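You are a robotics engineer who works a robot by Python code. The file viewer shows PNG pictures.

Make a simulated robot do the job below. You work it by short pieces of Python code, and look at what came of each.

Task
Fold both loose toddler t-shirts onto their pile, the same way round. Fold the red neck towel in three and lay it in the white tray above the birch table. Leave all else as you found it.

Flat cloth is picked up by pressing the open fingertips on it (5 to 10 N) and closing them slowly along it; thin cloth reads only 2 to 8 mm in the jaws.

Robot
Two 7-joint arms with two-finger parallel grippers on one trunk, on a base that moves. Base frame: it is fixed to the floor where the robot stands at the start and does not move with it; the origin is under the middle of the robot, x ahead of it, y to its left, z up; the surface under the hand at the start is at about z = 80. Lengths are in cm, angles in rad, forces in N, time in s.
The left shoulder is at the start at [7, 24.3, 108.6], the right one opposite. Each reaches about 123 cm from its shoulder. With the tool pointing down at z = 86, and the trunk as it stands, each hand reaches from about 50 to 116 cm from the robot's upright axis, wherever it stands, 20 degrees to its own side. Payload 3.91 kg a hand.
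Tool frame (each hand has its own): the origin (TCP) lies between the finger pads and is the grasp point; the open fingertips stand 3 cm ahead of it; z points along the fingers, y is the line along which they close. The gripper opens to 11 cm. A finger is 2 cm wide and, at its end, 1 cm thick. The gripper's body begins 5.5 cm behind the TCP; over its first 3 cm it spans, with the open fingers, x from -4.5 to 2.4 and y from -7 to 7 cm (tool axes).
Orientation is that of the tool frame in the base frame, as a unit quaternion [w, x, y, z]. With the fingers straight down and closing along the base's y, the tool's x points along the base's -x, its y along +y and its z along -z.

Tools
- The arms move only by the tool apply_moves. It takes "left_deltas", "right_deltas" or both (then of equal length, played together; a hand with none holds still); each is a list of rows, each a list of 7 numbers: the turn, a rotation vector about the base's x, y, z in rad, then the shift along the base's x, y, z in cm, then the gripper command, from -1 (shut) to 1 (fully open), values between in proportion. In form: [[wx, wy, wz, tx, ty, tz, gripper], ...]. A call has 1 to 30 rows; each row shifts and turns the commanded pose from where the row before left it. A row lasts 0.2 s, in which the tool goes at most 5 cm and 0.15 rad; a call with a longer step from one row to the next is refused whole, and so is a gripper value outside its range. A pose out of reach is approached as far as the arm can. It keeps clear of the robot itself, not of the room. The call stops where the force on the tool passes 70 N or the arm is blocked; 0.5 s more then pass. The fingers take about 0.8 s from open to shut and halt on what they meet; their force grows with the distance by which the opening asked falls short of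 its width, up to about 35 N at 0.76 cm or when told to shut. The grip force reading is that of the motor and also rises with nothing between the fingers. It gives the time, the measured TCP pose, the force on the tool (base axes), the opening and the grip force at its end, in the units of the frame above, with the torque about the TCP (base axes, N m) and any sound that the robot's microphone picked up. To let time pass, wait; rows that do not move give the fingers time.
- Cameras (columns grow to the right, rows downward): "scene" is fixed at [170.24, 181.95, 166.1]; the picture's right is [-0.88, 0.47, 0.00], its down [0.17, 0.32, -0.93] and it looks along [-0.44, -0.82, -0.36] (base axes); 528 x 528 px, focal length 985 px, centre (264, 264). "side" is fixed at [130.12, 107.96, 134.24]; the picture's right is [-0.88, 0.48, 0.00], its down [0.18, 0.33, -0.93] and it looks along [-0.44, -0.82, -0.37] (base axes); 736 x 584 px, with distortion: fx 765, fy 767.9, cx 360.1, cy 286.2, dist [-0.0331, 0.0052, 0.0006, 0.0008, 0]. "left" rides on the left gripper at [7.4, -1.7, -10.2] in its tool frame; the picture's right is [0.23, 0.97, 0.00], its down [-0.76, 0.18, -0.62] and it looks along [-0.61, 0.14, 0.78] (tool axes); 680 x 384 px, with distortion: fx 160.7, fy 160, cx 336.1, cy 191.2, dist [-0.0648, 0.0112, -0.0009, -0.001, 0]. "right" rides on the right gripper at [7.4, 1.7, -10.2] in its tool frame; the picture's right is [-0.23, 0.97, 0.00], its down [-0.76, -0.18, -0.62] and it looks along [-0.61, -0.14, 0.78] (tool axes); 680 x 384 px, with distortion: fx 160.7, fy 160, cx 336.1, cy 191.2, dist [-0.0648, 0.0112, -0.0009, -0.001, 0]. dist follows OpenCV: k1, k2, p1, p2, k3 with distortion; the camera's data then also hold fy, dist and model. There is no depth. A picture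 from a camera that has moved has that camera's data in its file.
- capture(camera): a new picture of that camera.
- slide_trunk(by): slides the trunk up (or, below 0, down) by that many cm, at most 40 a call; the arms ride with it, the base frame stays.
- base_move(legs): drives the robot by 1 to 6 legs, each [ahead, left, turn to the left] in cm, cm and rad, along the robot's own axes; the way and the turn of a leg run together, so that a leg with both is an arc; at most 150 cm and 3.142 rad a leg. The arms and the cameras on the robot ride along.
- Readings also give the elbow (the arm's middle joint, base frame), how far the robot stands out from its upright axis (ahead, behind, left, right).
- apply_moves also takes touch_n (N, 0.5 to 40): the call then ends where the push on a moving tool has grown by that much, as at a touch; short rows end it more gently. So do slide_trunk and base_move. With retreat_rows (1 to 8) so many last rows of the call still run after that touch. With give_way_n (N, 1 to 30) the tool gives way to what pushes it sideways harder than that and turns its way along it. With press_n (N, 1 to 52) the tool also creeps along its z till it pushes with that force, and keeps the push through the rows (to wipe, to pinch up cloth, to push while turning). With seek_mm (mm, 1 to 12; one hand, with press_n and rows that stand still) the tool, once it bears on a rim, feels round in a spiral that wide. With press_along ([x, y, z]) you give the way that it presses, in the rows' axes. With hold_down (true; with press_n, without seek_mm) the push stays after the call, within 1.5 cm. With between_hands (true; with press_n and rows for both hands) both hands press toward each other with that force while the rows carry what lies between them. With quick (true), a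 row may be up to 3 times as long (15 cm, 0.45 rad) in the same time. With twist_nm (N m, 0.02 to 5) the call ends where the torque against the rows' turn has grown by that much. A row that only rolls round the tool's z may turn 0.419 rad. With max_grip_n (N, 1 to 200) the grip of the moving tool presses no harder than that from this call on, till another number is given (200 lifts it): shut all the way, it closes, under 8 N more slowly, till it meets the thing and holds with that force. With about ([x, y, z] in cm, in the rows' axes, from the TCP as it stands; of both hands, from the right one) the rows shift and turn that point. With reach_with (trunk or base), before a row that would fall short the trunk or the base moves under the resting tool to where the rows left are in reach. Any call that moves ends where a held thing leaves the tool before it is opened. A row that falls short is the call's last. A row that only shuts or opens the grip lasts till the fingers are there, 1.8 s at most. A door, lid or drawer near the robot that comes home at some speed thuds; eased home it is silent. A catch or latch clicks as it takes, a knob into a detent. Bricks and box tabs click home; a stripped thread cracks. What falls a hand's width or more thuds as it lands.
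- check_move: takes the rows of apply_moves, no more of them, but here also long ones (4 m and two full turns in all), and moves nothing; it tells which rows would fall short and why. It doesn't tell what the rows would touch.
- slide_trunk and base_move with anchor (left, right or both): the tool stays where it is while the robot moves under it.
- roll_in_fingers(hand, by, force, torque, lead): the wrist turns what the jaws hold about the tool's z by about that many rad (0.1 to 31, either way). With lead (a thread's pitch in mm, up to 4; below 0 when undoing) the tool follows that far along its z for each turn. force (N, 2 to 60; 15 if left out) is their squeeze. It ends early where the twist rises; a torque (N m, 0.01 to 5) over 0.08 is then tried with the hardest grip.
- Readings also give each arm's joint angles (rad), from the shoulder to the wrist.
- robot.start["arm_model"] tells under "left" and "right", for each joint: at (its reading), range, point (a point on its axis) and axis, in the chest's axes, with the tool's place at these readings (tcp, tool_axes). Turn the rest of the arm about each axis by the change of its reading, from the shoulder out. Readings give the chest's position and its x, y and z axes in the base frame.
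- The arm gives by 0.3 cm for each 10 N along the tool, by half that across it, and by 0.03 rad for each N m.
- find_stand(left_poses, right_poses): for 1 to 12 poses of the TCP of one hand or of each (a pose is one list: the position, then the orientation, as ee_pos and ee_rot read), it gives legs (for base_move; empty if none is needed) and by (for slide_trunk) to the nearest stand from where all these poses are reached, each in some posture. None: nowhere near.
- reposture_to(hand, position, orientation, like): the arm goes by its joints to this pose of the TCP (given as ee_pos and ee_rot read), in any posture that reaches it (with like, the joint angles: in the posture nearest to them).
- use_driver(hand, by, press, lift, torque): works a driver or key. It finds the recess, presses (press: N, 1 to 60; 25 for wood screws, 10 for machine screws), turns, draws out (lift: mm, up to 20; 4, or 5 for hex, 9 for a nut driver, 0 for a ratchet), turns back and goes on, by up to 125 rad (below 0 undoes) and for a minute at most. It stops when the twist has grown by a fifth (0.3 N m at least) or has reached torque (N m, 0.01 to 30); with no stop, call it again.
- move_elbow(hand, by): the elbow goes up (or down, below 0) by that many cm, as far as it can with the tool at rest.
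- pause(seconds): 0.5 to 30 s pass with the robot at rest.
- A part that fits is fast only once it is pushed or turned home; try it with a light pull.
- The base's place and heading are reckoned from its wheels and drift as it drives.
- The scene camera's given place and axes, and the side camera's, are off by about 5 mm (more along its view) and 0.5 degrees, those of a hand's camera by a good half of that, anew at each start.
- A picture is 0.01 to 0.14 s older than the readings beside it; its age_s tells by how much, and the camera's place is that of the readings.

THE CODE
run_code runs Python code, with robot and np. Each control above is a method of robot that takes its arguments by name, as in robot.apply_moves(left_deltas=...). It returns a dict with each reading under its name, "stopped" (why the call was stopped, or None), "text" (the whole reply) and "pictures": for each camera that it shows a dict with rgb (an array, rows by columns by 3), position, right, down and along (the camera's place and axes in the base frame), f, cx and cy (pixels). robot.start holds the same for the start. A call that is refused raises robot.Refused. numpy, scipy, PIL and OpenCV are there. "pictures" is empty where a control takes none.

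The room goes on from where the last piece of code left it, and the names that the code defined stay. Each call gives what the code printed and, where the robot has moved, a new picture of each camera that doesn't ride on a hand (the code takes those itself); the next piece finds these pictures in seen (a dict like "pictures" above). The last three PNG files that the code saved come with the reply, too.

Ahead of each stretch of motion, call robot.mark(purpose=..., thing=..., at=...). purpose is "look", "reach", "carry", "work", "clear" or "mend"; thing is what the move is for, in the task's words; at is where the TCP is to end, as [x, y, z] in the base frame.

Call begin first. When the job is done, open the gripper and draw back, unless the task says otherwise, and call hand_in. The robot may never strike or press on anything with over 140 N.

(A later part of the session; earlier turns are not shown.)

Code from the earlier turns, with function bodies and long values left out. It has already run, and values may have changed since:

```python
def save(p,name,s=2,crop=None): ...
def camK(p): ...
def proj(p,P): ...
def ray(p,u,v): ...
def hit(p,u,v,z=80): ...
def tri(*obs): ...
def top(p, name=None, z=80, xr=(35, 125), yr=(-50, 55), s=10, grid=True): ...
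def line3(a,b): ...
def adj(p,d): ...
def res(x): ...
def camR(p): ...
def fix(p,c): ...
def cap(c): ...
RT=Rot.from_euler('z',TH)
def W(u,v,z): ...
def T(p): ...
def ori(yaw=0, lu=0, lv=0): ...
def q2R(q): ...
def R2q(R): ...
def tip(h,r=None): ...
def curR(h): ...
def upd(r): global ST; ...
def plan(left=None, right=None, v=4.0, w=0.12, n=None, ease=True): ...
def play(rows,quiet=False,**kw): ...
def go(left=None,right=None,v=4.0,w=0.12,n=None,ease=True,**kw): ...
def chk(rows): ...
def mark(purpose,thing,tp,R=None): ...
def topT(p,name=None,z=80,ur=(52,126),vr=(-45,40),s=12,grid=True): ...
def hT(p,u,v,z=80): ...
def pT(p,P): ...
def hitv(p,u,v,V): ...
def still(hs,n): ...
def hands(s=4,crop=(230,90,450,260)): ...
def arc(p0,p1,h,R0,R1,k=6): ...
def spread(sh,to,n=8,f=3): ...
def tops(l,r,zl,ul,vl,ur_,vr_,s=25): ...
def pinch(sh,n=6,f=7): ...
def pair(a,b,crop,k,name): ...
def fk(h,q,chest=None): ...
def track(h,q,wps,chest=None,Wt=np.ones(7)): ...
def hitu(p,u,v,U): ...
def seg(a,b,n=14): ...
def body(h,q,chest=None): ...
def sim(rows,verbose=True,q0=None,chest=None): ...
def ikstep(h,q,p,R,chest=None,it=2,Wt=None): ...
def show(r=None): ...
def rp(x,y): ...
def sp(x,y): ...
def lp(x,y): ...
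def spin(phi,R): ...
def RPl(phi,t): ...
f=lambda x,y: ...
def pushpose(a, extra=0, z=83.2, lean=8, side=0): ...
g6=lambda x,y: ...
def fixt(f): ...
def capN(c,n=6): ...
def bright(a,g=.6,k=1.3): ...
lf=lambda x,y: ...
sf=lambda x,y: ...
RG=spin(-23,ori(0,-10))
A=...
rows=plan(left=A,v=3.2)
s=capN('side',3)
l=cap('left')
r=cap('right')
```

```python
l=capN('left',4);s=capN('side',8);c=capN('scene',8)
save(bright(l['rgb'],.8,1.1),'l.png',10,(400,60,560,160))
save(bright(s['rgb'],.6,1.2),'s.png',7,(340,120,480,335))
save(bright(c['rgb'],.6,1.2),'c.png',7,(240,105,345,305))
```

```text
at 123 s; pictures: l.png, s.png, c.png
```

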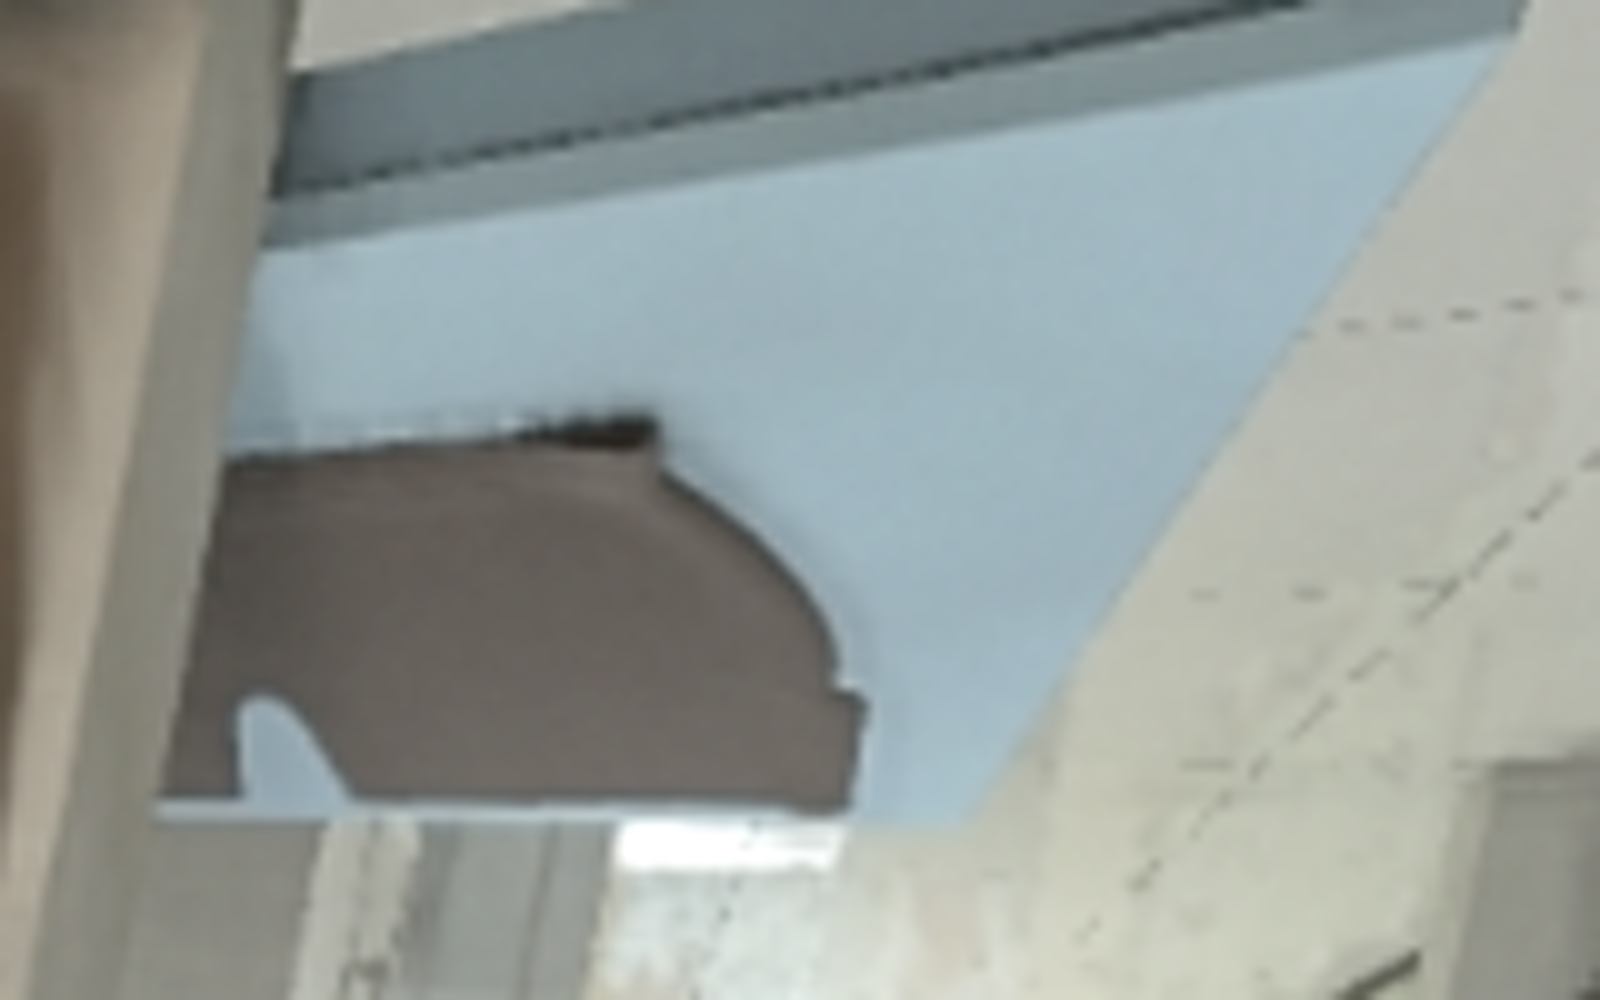

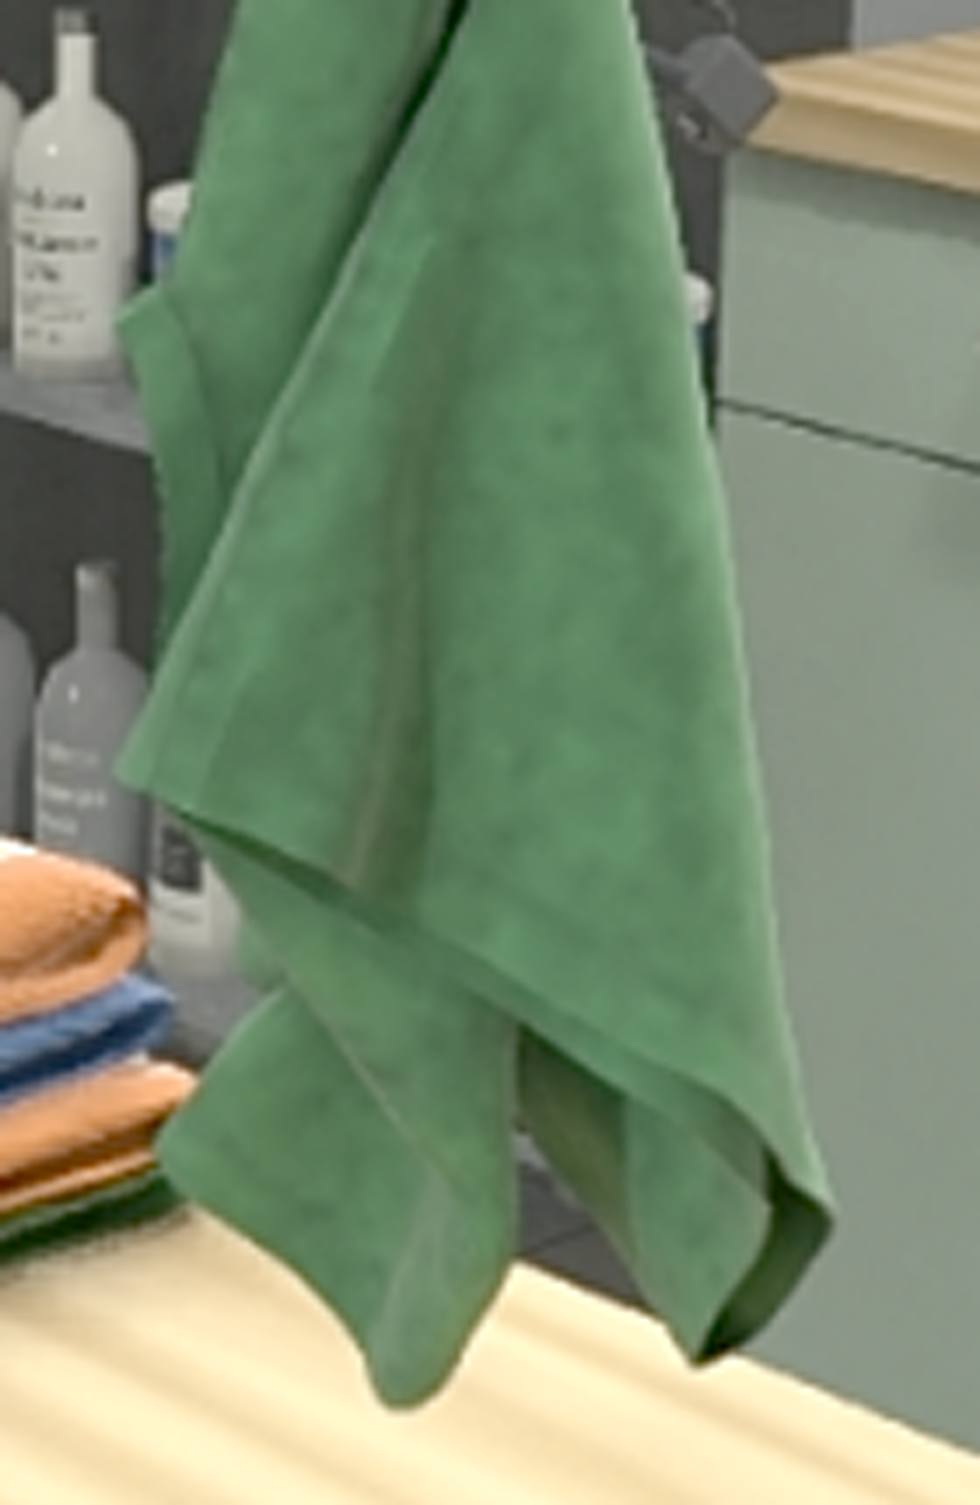

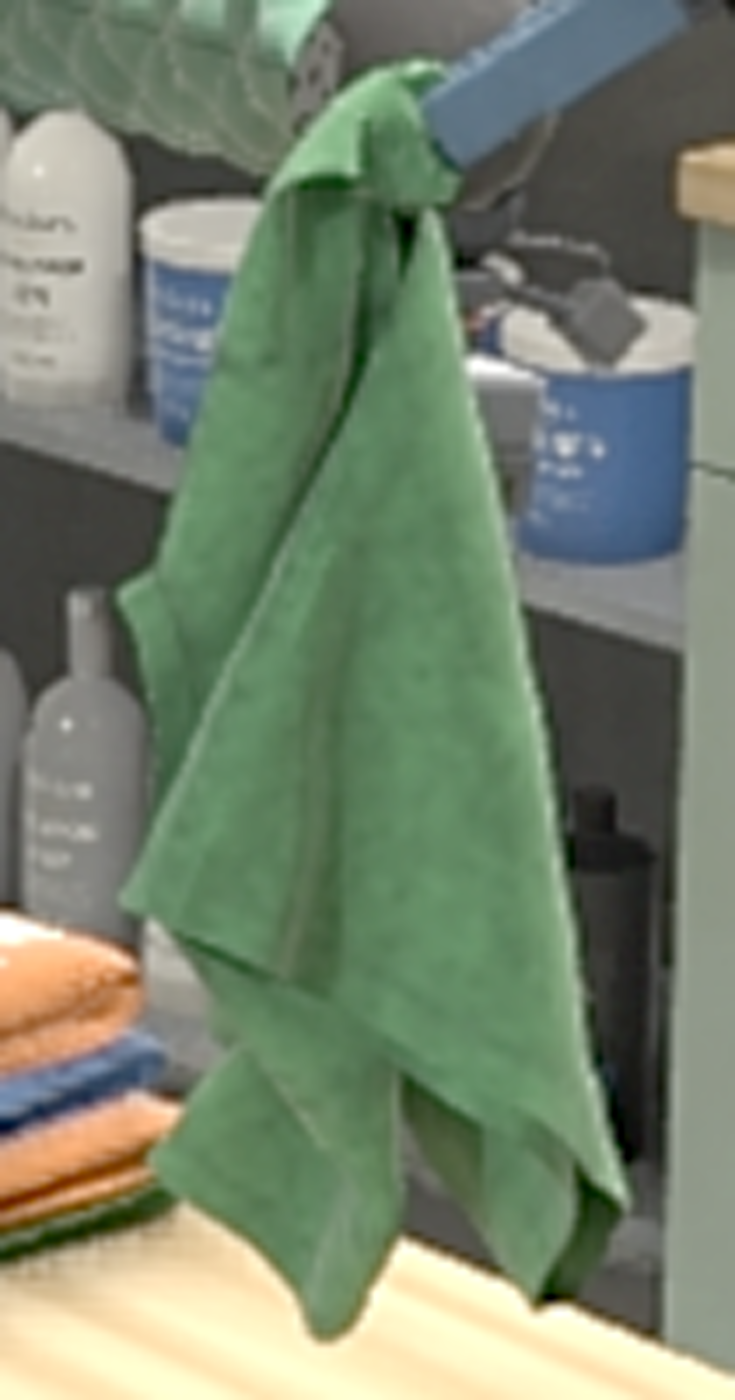

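```python
r=cap('right')
print('sleeve2',*[T(a) if i==0 else a for i,a in enumerate(tri((s,397,321),(r,494,220)))])
print('hem low',*[T(a) if i==0 else a for i,a in enumerate(tri((s,440,314.5),(r,528,207)))])
print('hem fold',*[T(a) if i==0 else a for i,a in enumerate(tri((s,459,294),(r,555,222)))])
print('corner1',*[T(a) if i==0 else a for i,a in enumerate(tri((s,356.5,230.7),(c,257.3,233.6)))])
for V in(0,5,10,15): print(hitv(s,356.5,230.7,V))
def dirR(az,el,roll=0):
    # fingers point to azimuth az (deg, 0=+u, 90=+v), el below level; roll 0: closing level, camera below; 180: camera on top
    return spin(az,ori(roll,-(90-el)))
for roll in(0,180,-180):
    A=[((80,13,124.7),ori(-100,-20,20),None),((80,16,124.7),ori(-160,-12,22),None)]
    B=[((60,-18,100),dirR(40,45,roll*.5),7),((68,-10,104),dirR(62,20,roll),7)]
    rows=plan(left=A,right=B);sim(rows);chk(rows)
```

```text
sleeve2 [80.96  5.52 88.61] [0.13736076557763238, 0.13736076557765545]
hem low [75.67  9.09 89.38] [0.25255759079695955, 0.25255759079695306]
hem fold [75.48 11.51 93.24] [0.3247111822506461, 0.3247111822506673]
corner1 [ 86.67   2.86 102.66] [0.03928562207754715, 0.03928562207756894]
[ 84.15   0.   101.44]
[ 88.46   5.   103.56]
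[ 92.77  10.   105.69]
[ 97.08  15.   107.81]
19 rows; tight: {'right joint': (0.07, 17, 7), 'right rack': (6.72, 18, 'fore')}
    left elbow [ 45.21  63.38 134.62] [ 2.07  1.13 -1.74  1.9   1.9  -1.33 -1.8 ]
    right elbow [ 32.51 -69.69 124.8 ] [ 1.65  0.81 -1.9   2.13 -1.89  0.09 -2.91]
19 rows: every row is in reach
36 rows; tight: {'right joint': (0.0, 13, 7)}
    left elbow [ 45.24  63.38 134.53] [ 2.06  1.13 -1.74  1.9   1.9  -1.33 -1.8 ]
    right elbow [ 38.58 -55.39 148.34] [ 2.17  0.44 -2.57  2.38 -2.86  0.86 -3.  ]
36 rows: right hand would fall short: row 11, 12, 13, 14, 15, 16, 17, 18 (row 11: joint 3, 5, 7 at its end (1 is at the shoulder); short by 1.1 cm and 0.209 rad; another posture of the arm reaches the last pose; with reach_with the robot looks for a place from which the rows are in reach)
23 rows; tight: {'right joint': (0.14, 9, 4)}
    left elbow [ 45.21  63.38 134.6 ] [ 2.07  1.13 -1.74  1.9   1.9  -1.33 -1.8 ]
    right elbow [ 27.12 -63.52  94.03] [ 0.81  0.68 -0.88  2.13 -1.8   0.77 -0.2 ]
23 rows: every row is in reach
at 123 s; pictures: scene, side
```

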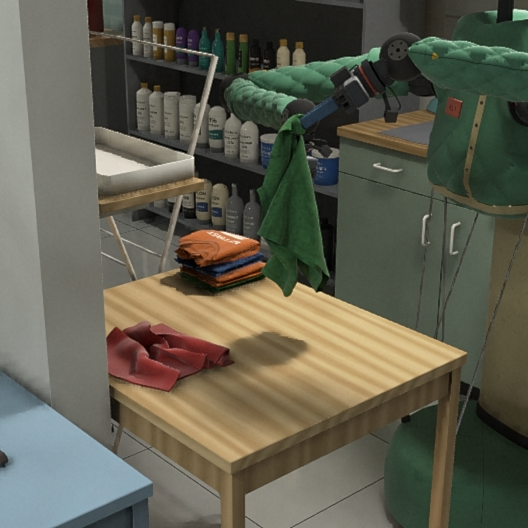

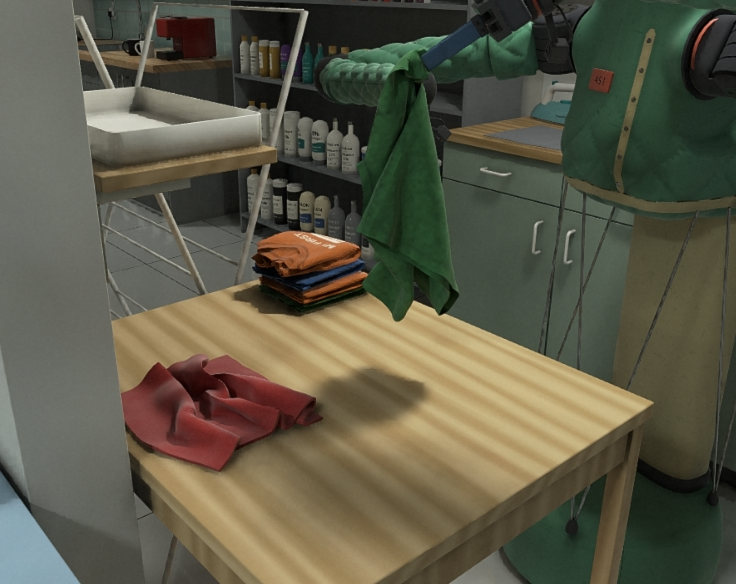

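```python
A=[((80,13,125),ori(-95,-24,28),None),((80,16,125),ori(-140,-14,24),None)]
B=[((58,-18,100),dirR(30,45),7),((66,-6,104),dirR(55,10),7)]
rows=plan(left=A,right=B,w=.1);sim(rows);chk(rows)
mark('reach','green t-shirt, hem corner',(75.8,8.3,103.5),dirR(55,10))
play(rows);upd(robot.pause(seconds=1))
s=capN('side',4);save(bright(s['rgb'],.65,1.15),'s.png',4,(320,20,560,360))
r=capN('right',3);save(bright(r['rgb'],.7,1.1)[::-1,::-1],'r.png',2.5)
```

```text
18 rows; tight: {'right joint': (0.06, 6, 4)}
    left elbow [ 44.4   64.06 134.46] [ 2.08  1.15 -1.76  1.92  1.89 -1.28 -1.45]
    right elbow [ 29.43 -67.81 103.97] [ 1.08  0.78 -1.33  2.21 -2.53  0.34 -2.53]
18 rows: every row is in reach
t 128.0 stopped None
  left tip [ 80.08  15.97 124.97] w 0.33 ff 32.9 F [ 0.02  0.1  -0.8 ] elb [ 44.48  64.06 134.3 ] q [ 2.08  1.15 -1.75  1.93  1.88 -1.28 -1.44]
  right tip [ 65.93  -6.22 103.93] w 6.9 ff 0.1 F [-0.4  0.5  0.5] elb [ 29.13 -67.95 104.1 ] q [ 1.07  0.79 -1.33  2.22 -2.51  0.34 -2.55]
at 130 s; pictures: scene, side, s.png, r.png
```

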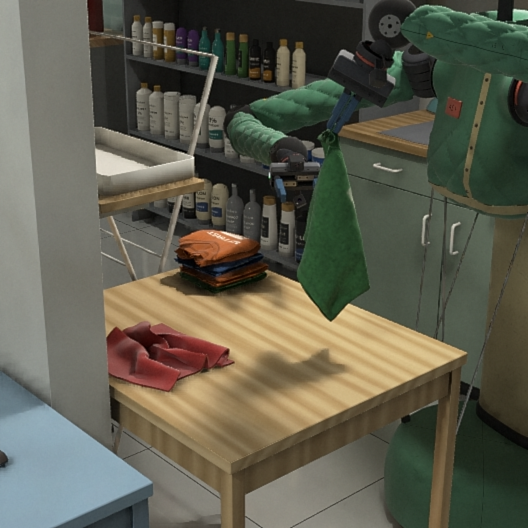

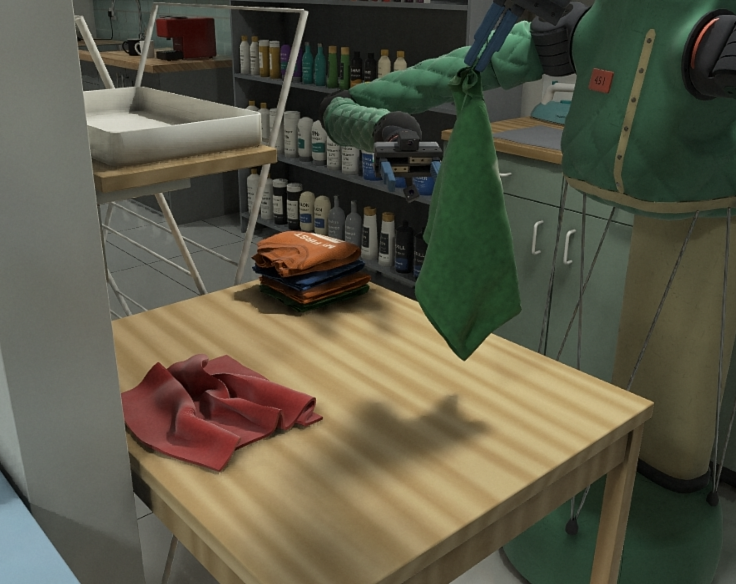

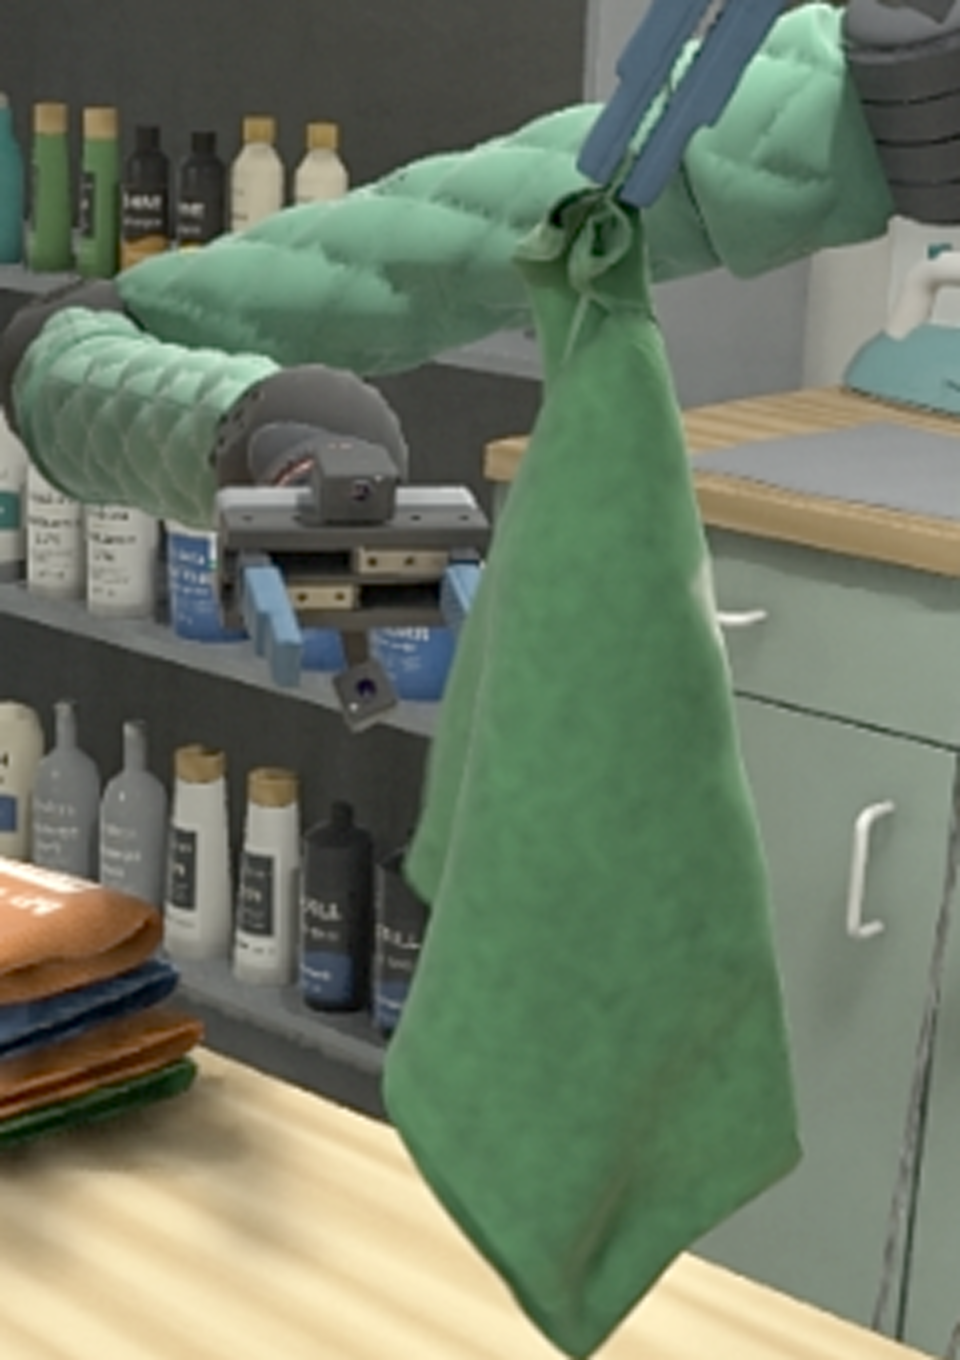

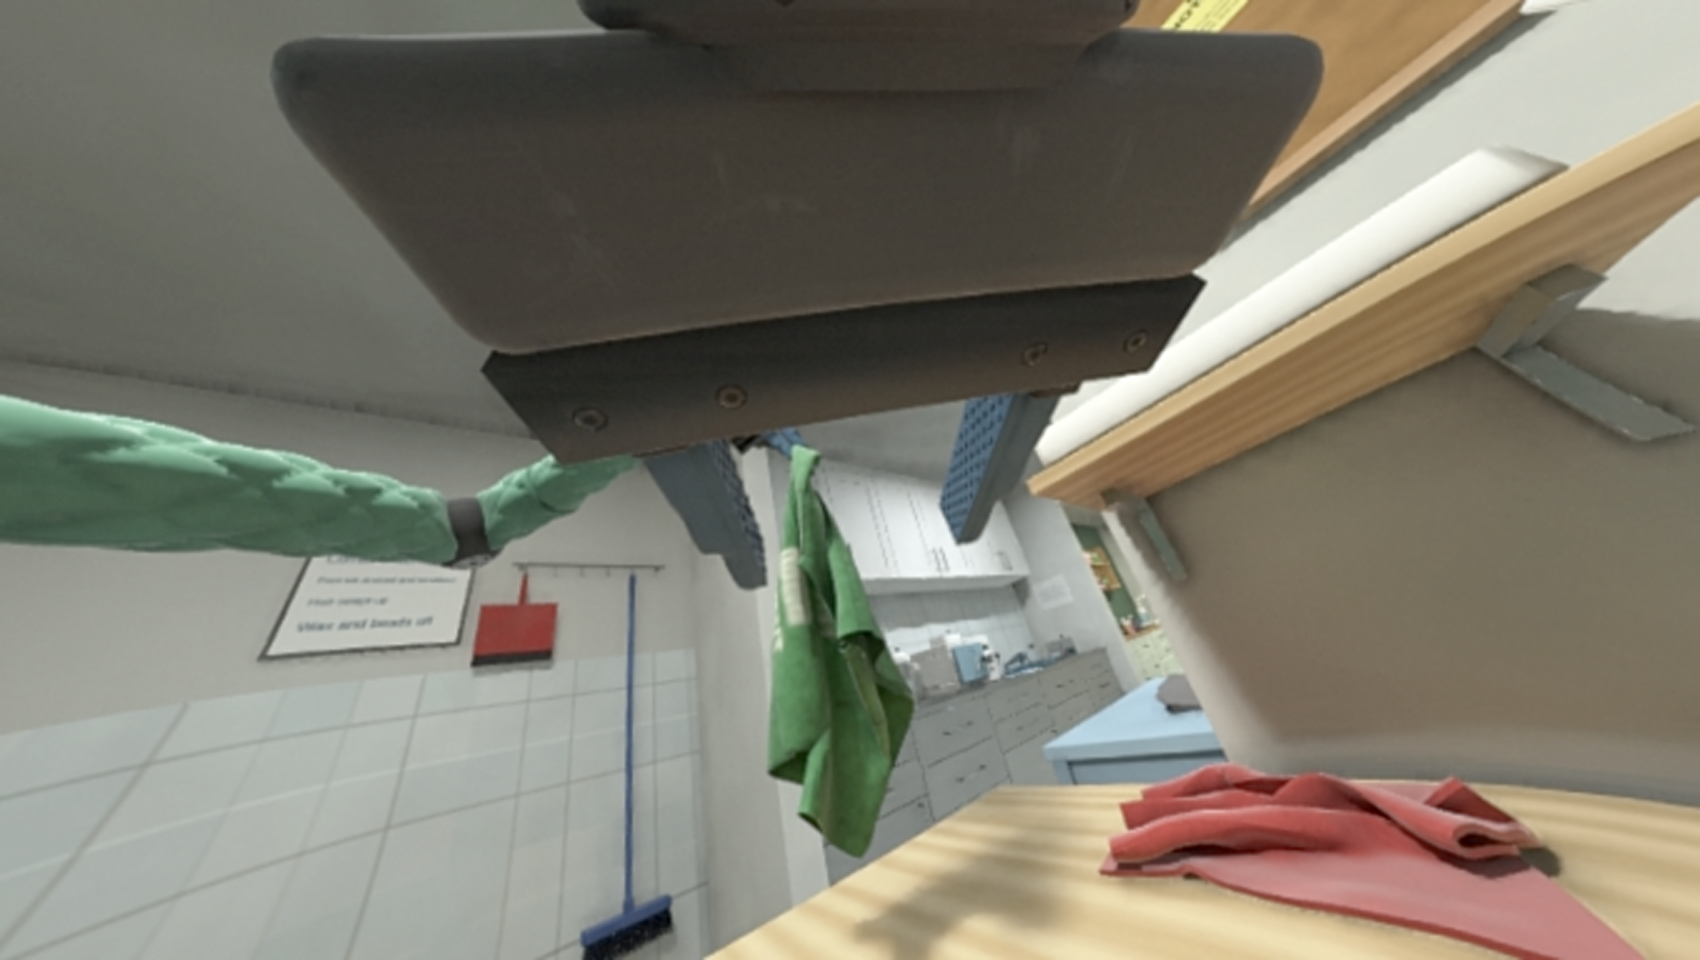

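```python
r=capN('right',8);s=capN('side',8);c=capN('scene',8)
save(bright(r['rgb'],.65,1.2)[::-1,::-1],'r.png',9,(290,170,390,350))
save(bright(s['rgb'],.6,1.2),'s.png',6,(390,150,540,370))
save(bright(c['rgb'],.6,1.2),'c.png',7,(280,150,385,330))
```

```text
at 130 s; pictures: r.png, s.png, c.png
```

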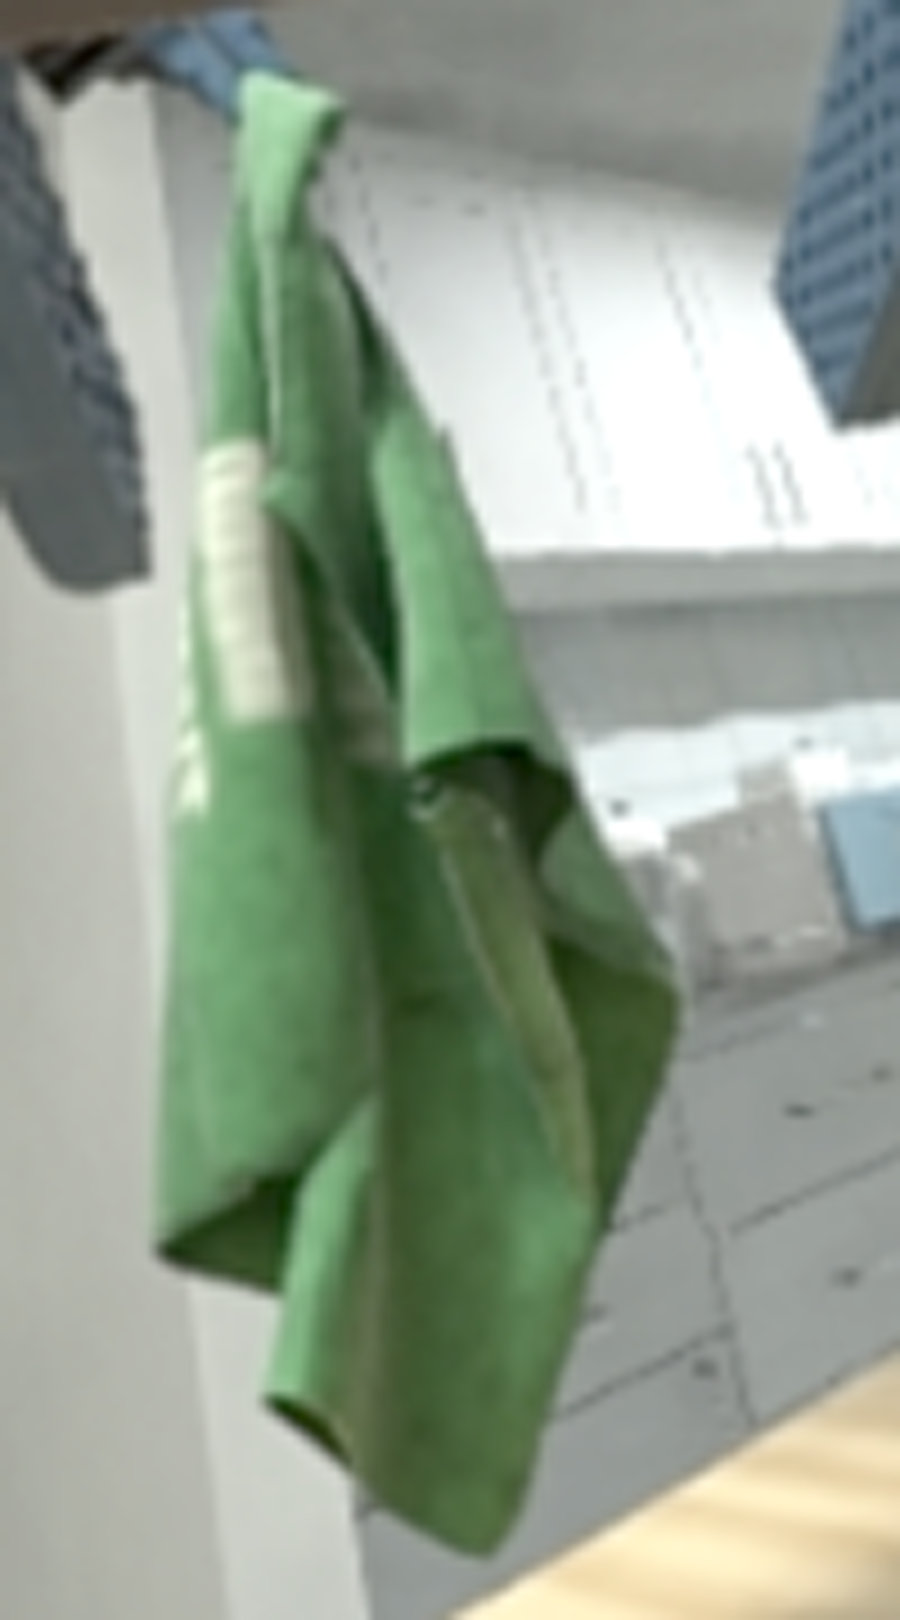

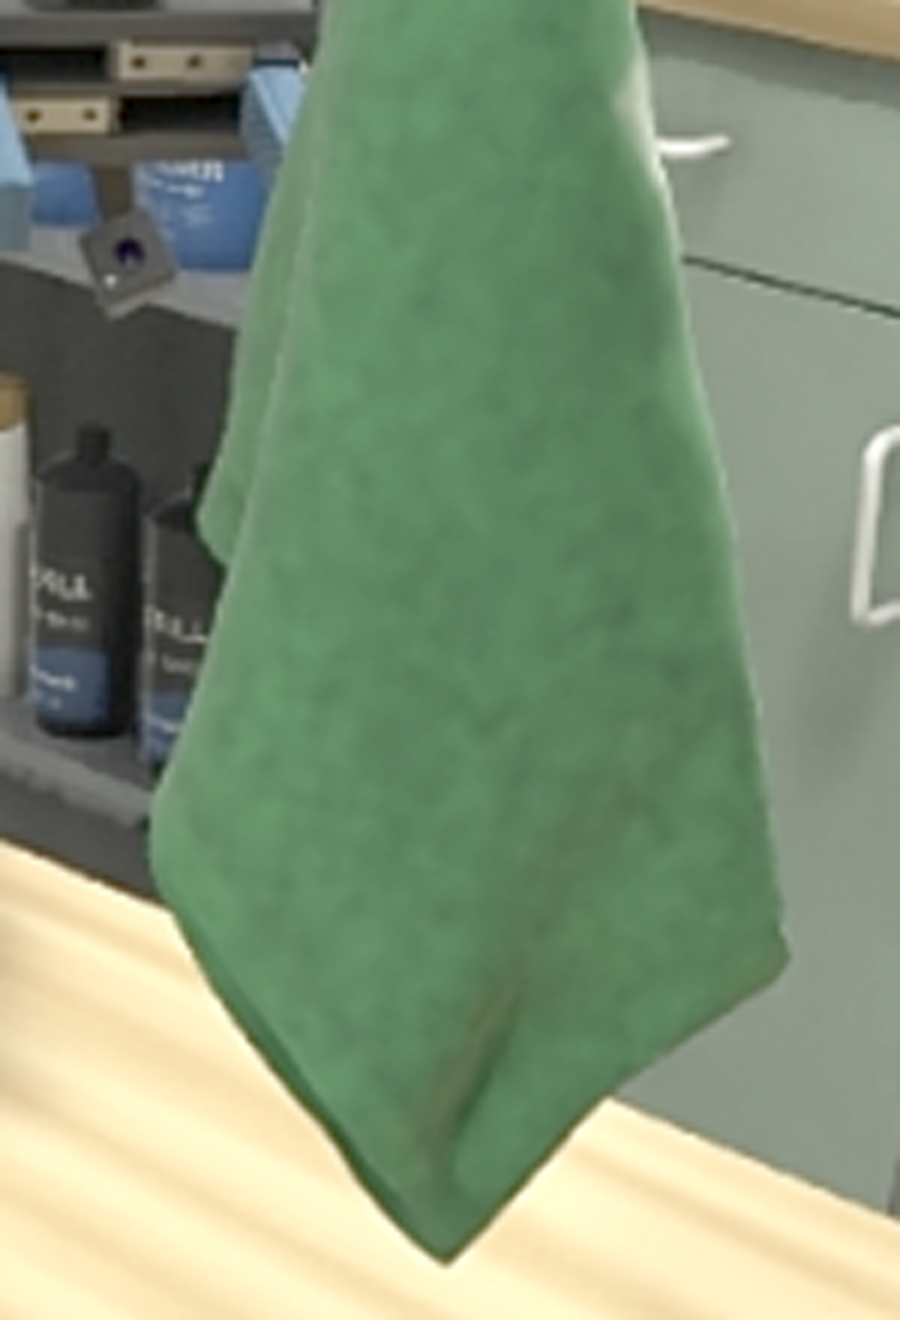

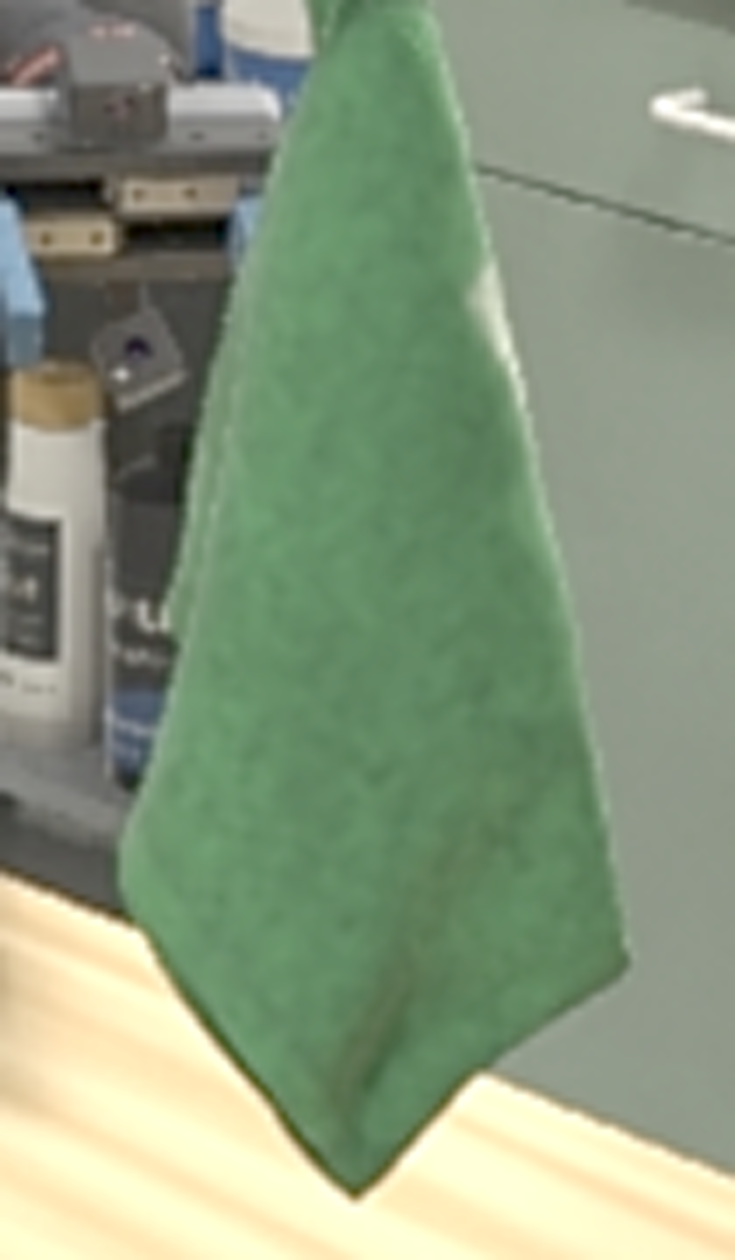

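```python
def rf(x,y,x0=290,y0=170,k=9): return (679-(x0+x/k),383-(y0+y/k))
o=T(r['position']);d=T(ray(r,*rf(412,775)))
for t in range(22,38,2): P=o+d*t;print(t,P,np.linalg.norm(P-tip('left')),pT(s,P))
for nm,a,b in(('bulge',rf(570,785),(390+197/6,150+520/6)),('fold',rf(680,1000),(390+150/6,150+850/6)),('low',rf(488,1555),(390+445/6,150+1265/6))):
    X,e=tri((r,*a),(s,*b));print(nm,T(X),e,np.linalg.norm(T(X)-o))
r1=r
```

```text
22 [ 69.6    0.65 101.27] 30.100042380108643 [432.61 213.96]
24 [ 70.77   2.25 101.49] 28.735088245702084 [434.92 216.36]
26 [ 71.95   3.86 101.72] 27.448097232635934 [437.31 218.84]
28 [ 73.13   5.46 101.94] 26.250538792493117 [439.78 221.4 ]
30 [ 74.3    7.06 102.16] 25.15518896967653 [442.34 224.06]
32 [ 75.48   8.66 102.39] 24.175944186403253 [445.   226.82]
34 [ 76.66  10.26 102.61] 23.3274306880984 [447.75 229.68]
36 [ 77.83  11.86 102.83] 22.62436226089002 [450.61 232.65]
bulge [ 79.28   8.19 101.64] [0.01356273378876283, 0.013562733788724983] 33.95692279988683
fold [85.28 12.86 96.63] [0.0760756340315582, 0.07607563403154223] 41.40005979603922
low [79.81 17.41 86.63] [0.06413768282478093, 0.0641376828247679] 43.19582697302969
at 130 s; pictures: none, as the robot has not moved
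```

```python
RC=dirR(45,5)
rows=plan(right=[((72.8,5.0,103.4),RC,5.5)],v=3);sim(rows);play(rows)
r=capN('right',4);s=capN('side',4)
save(bright(r['rgb'],.65,1.2)[::-1,::-1],'r.png',6,(240,150,440,384))
save(bright(s['rgb'],.6,1.2),'s.png',6,(380,120,540,330))
```

```text
6 rows; tight: {'right joint': (0.15, 4, 5)}
    left elbow [ 44.57  64.06 134.29] [ 2.08  1.15 -1.75  1.93  1.88 -1.28 -1.44]
    right elbow [ 31.   -46.56  82.4 ] [ 0.65  0.33 -0.91  2.08 -2.7   0.66 -2.82]
t 131.3 stopped None
  left tip [ 80.06  15.95 124.99] w 0.33 ff 33.6 F [ 0.36  0.23 -0.7 ] elb [ 44.56  63.95 134.4 ] q [ 2.08  1.15 -1.75  1.93  1.87 -1.28 -1.44]
  right tip [ 72.82   4.93 103.36] w 5.61 ff 0.2 F [-0.17  0.14 -0.1 ] elb [ 34.58 -52.67  89.6 ] q [ 0.83  0.43 -1.11  2.08 -2.87  0.58 -2.47]
at 132 s; pictures: scene, side, r.png, s.png
```

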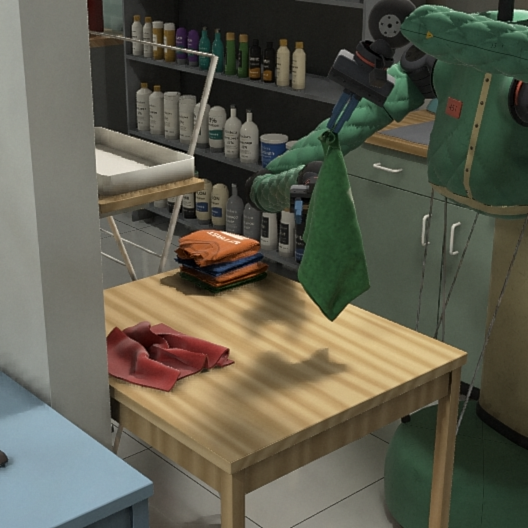

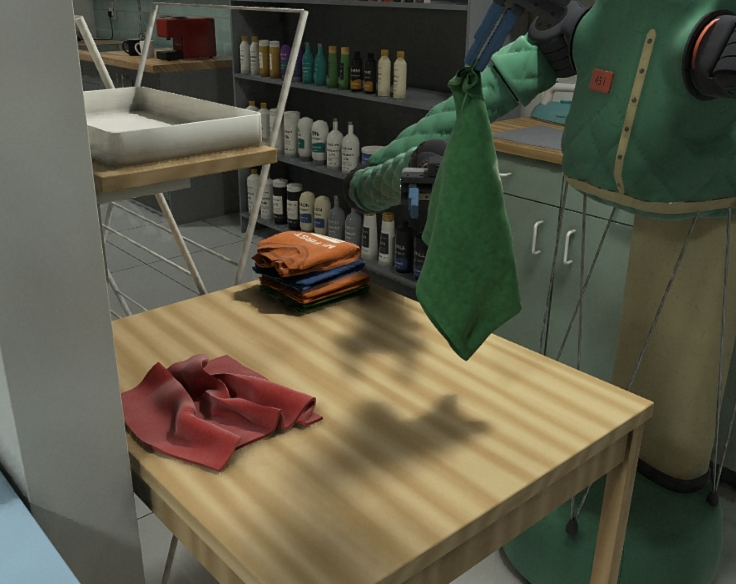

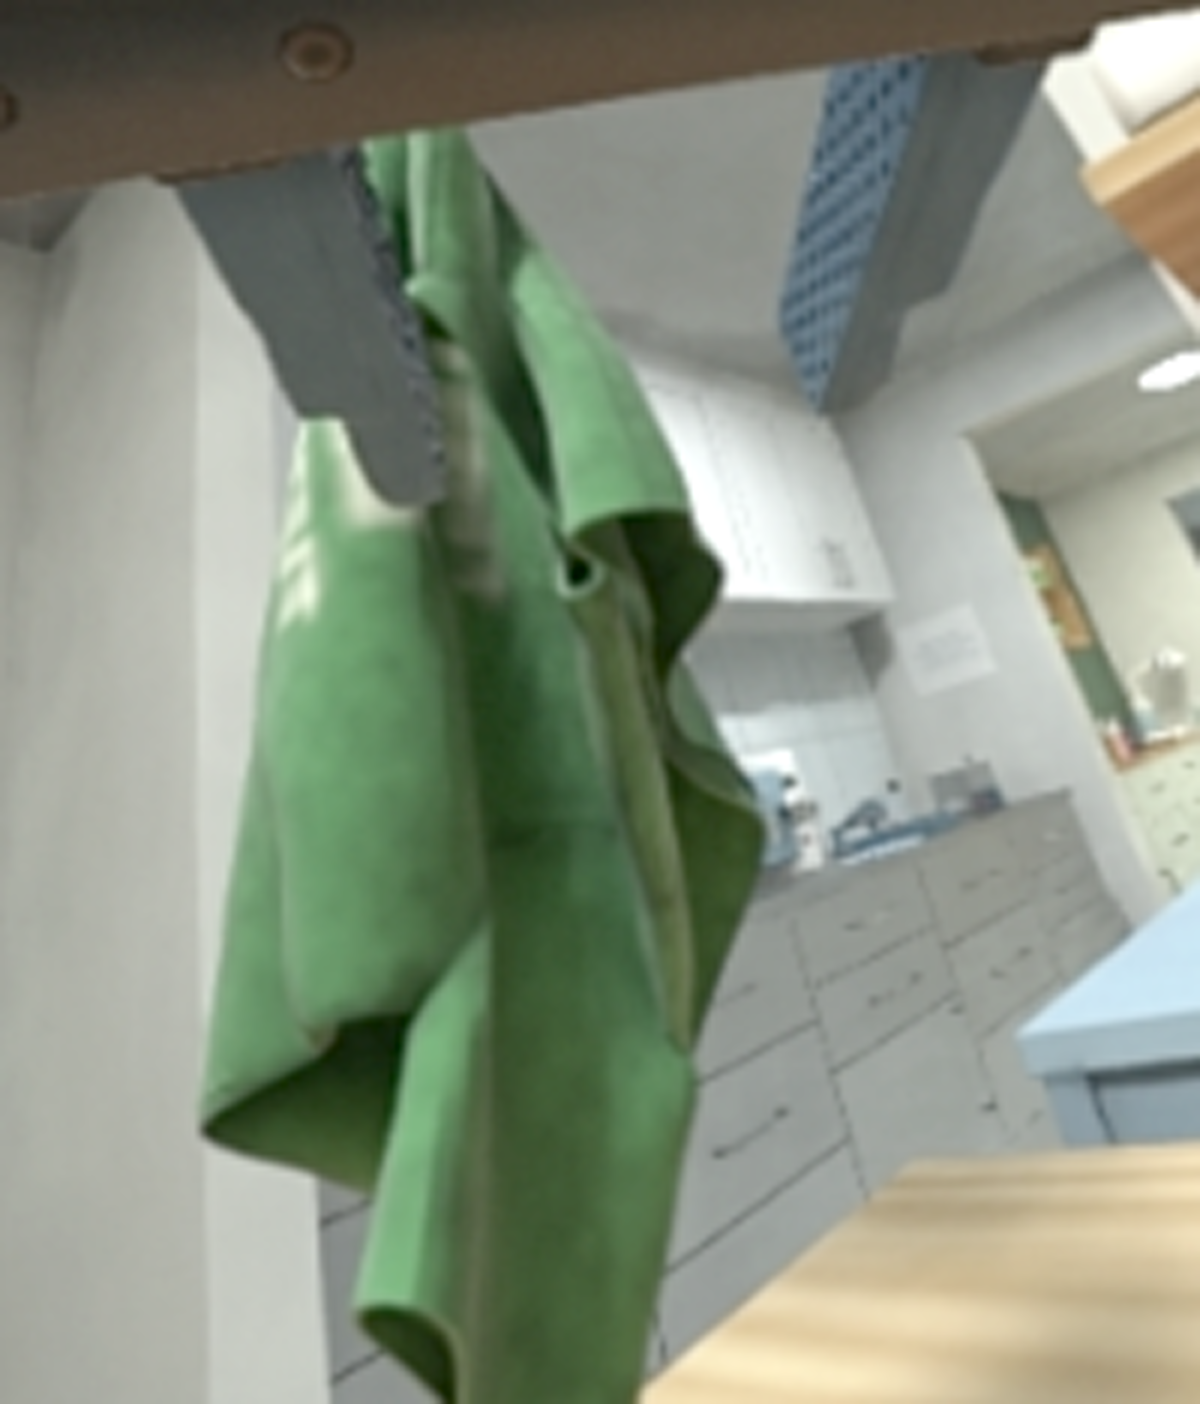

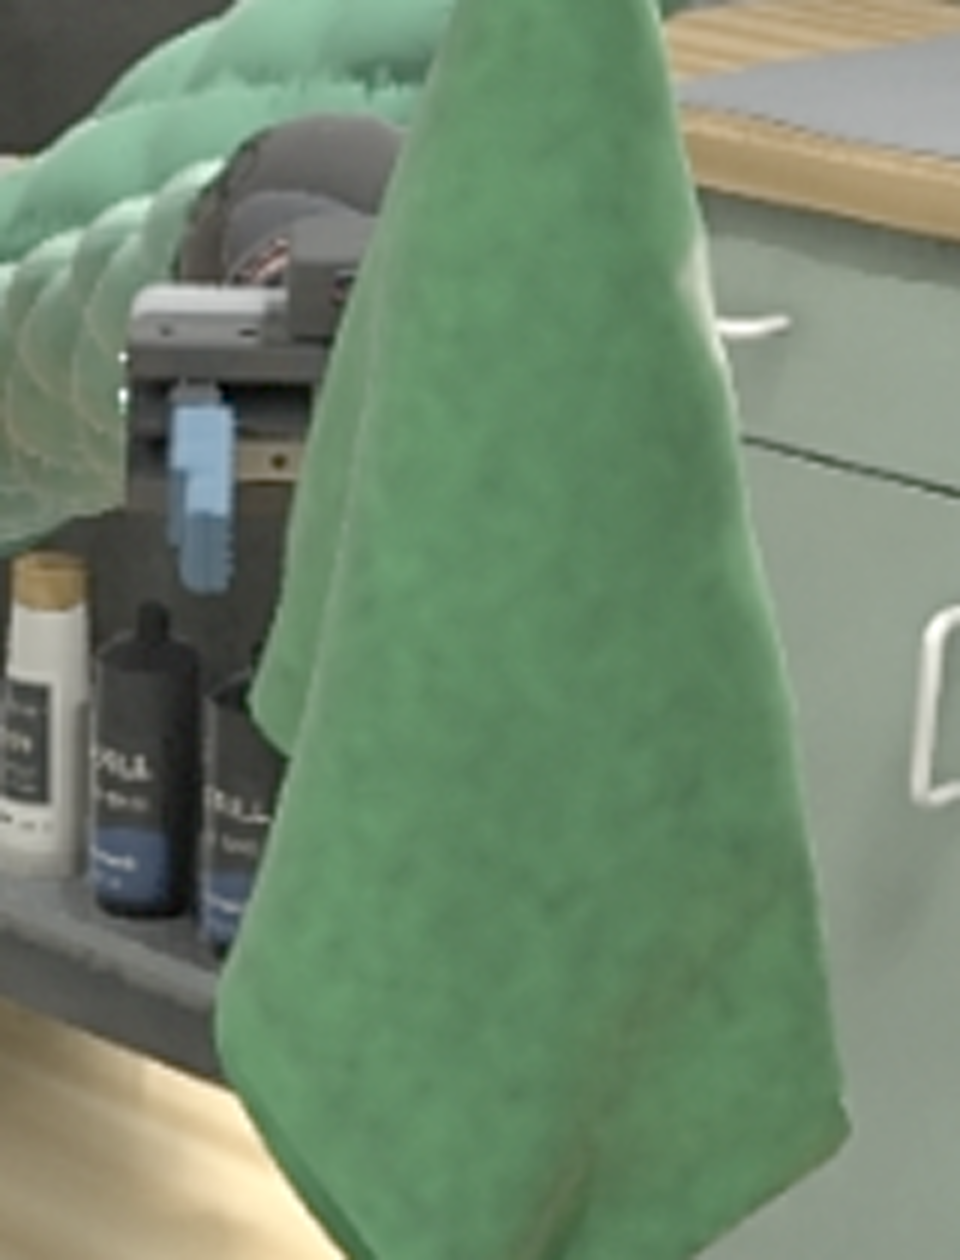

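```python
g2=lambda x,y:rf(x,y,240,150,6)
for nm,a,b in(('corner',(410,768),(565,540)),('loop',(425,798),(580,575)),('seam',(480,740),(650,511)),('mid',(520,742),(685,512)),('bulge',(572,788),(720,572)),('necktip',(268,497),(410,290)),('comb',(228,718),(365,500))):
    X,e=tri((r1,*rf(*a)),(r,*g2(*b)));X=T(X);Rm=(RT.inv()*curR('right')).as_matrix();print(nm,X,np.round(e,2),'tool',Rm.T@(X-tip('right')))
```

```text
corner [ 75.71   8.98 102.57] [0.01 0.01] tool [0.36 0.84 4.95]
loop [ 76.02   9.08 101.93] [0.02 0.02] tool [0.97 0.68 5.3 ]
seam [ 76.54   7.48 102.67] [0.07 0.07] tool [ 0.3  -0.81  4.48]
mid [ 77.24   7.14 102.53] [0. 0.] tool [ 0.42 -1.55  4.75]
bulge [ 78.96   7.87 101.6 ] [0.07 0.07] tool [ 1.19 -2.25  6.55]
necktip [ 74.79  11.32 109.46] [0.05 0.05] tool [-6.59  3.16  5.35]
comb [ 73.72  12.54 104.65] [0.07 0.07] tool [-1.8   4.77  5.86]
at 132 s; pictures: none, as the robot has not moved
```

```python
def rel(h,d): return tip(h)+(RT.inv()*curR(h)).apply(np.array(d,float))
p=rel('right',(-.8,-.7,7.1))
mark('reach','green t-shirt, hem corner',p,RC)
rows=plan(right=[(rel('right',(-.7,-.65,3)),None,4.8),(p,None,4.6),(p+[.05,.05,0],None,0)],v=1.6);sim(rows);play(rows)
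r=capN('right',3);s=capN('side',3)
save(bright(r['rgb'],.65,1.2)[::-1,::-1],'r.png',5,(240,150,440,384))
```

```text
8 rows; tight: {'right joint': (0.05, 0, 5)}
    left elbow [ 44.69  64.18 134.28] [ 2.08  1.15 -1.75  1.93  1.87 -1.28 -1.44]
    right elbow [ 35.45 -41.95  83.78] [ 0.71  0.23 -0.94  1.93 -2.7   0.63 -2.82]
t 139.1 stopped None
  left tip [ 80.07  15.98 124.97] w 0.33 ff 33.2 F [ 0.22  0.05 -0.6 ] elb [ 44.56  63.95 134.4 ] q [ 2.08  1.15 -1.75  1.93  1.87 -1.28 -1.44]
  right tip [ 78.31   9.58 103.66] w 0.39 ff 11.8 F [-0.48  0.62  0.  ] elb [ 39.04 -47.83  90.6 ] q [ 0.88  0.32 -1.13  1.93 -2.86  0.56 -2.48]
at 139 s; pictures: scene, side, r.png
```

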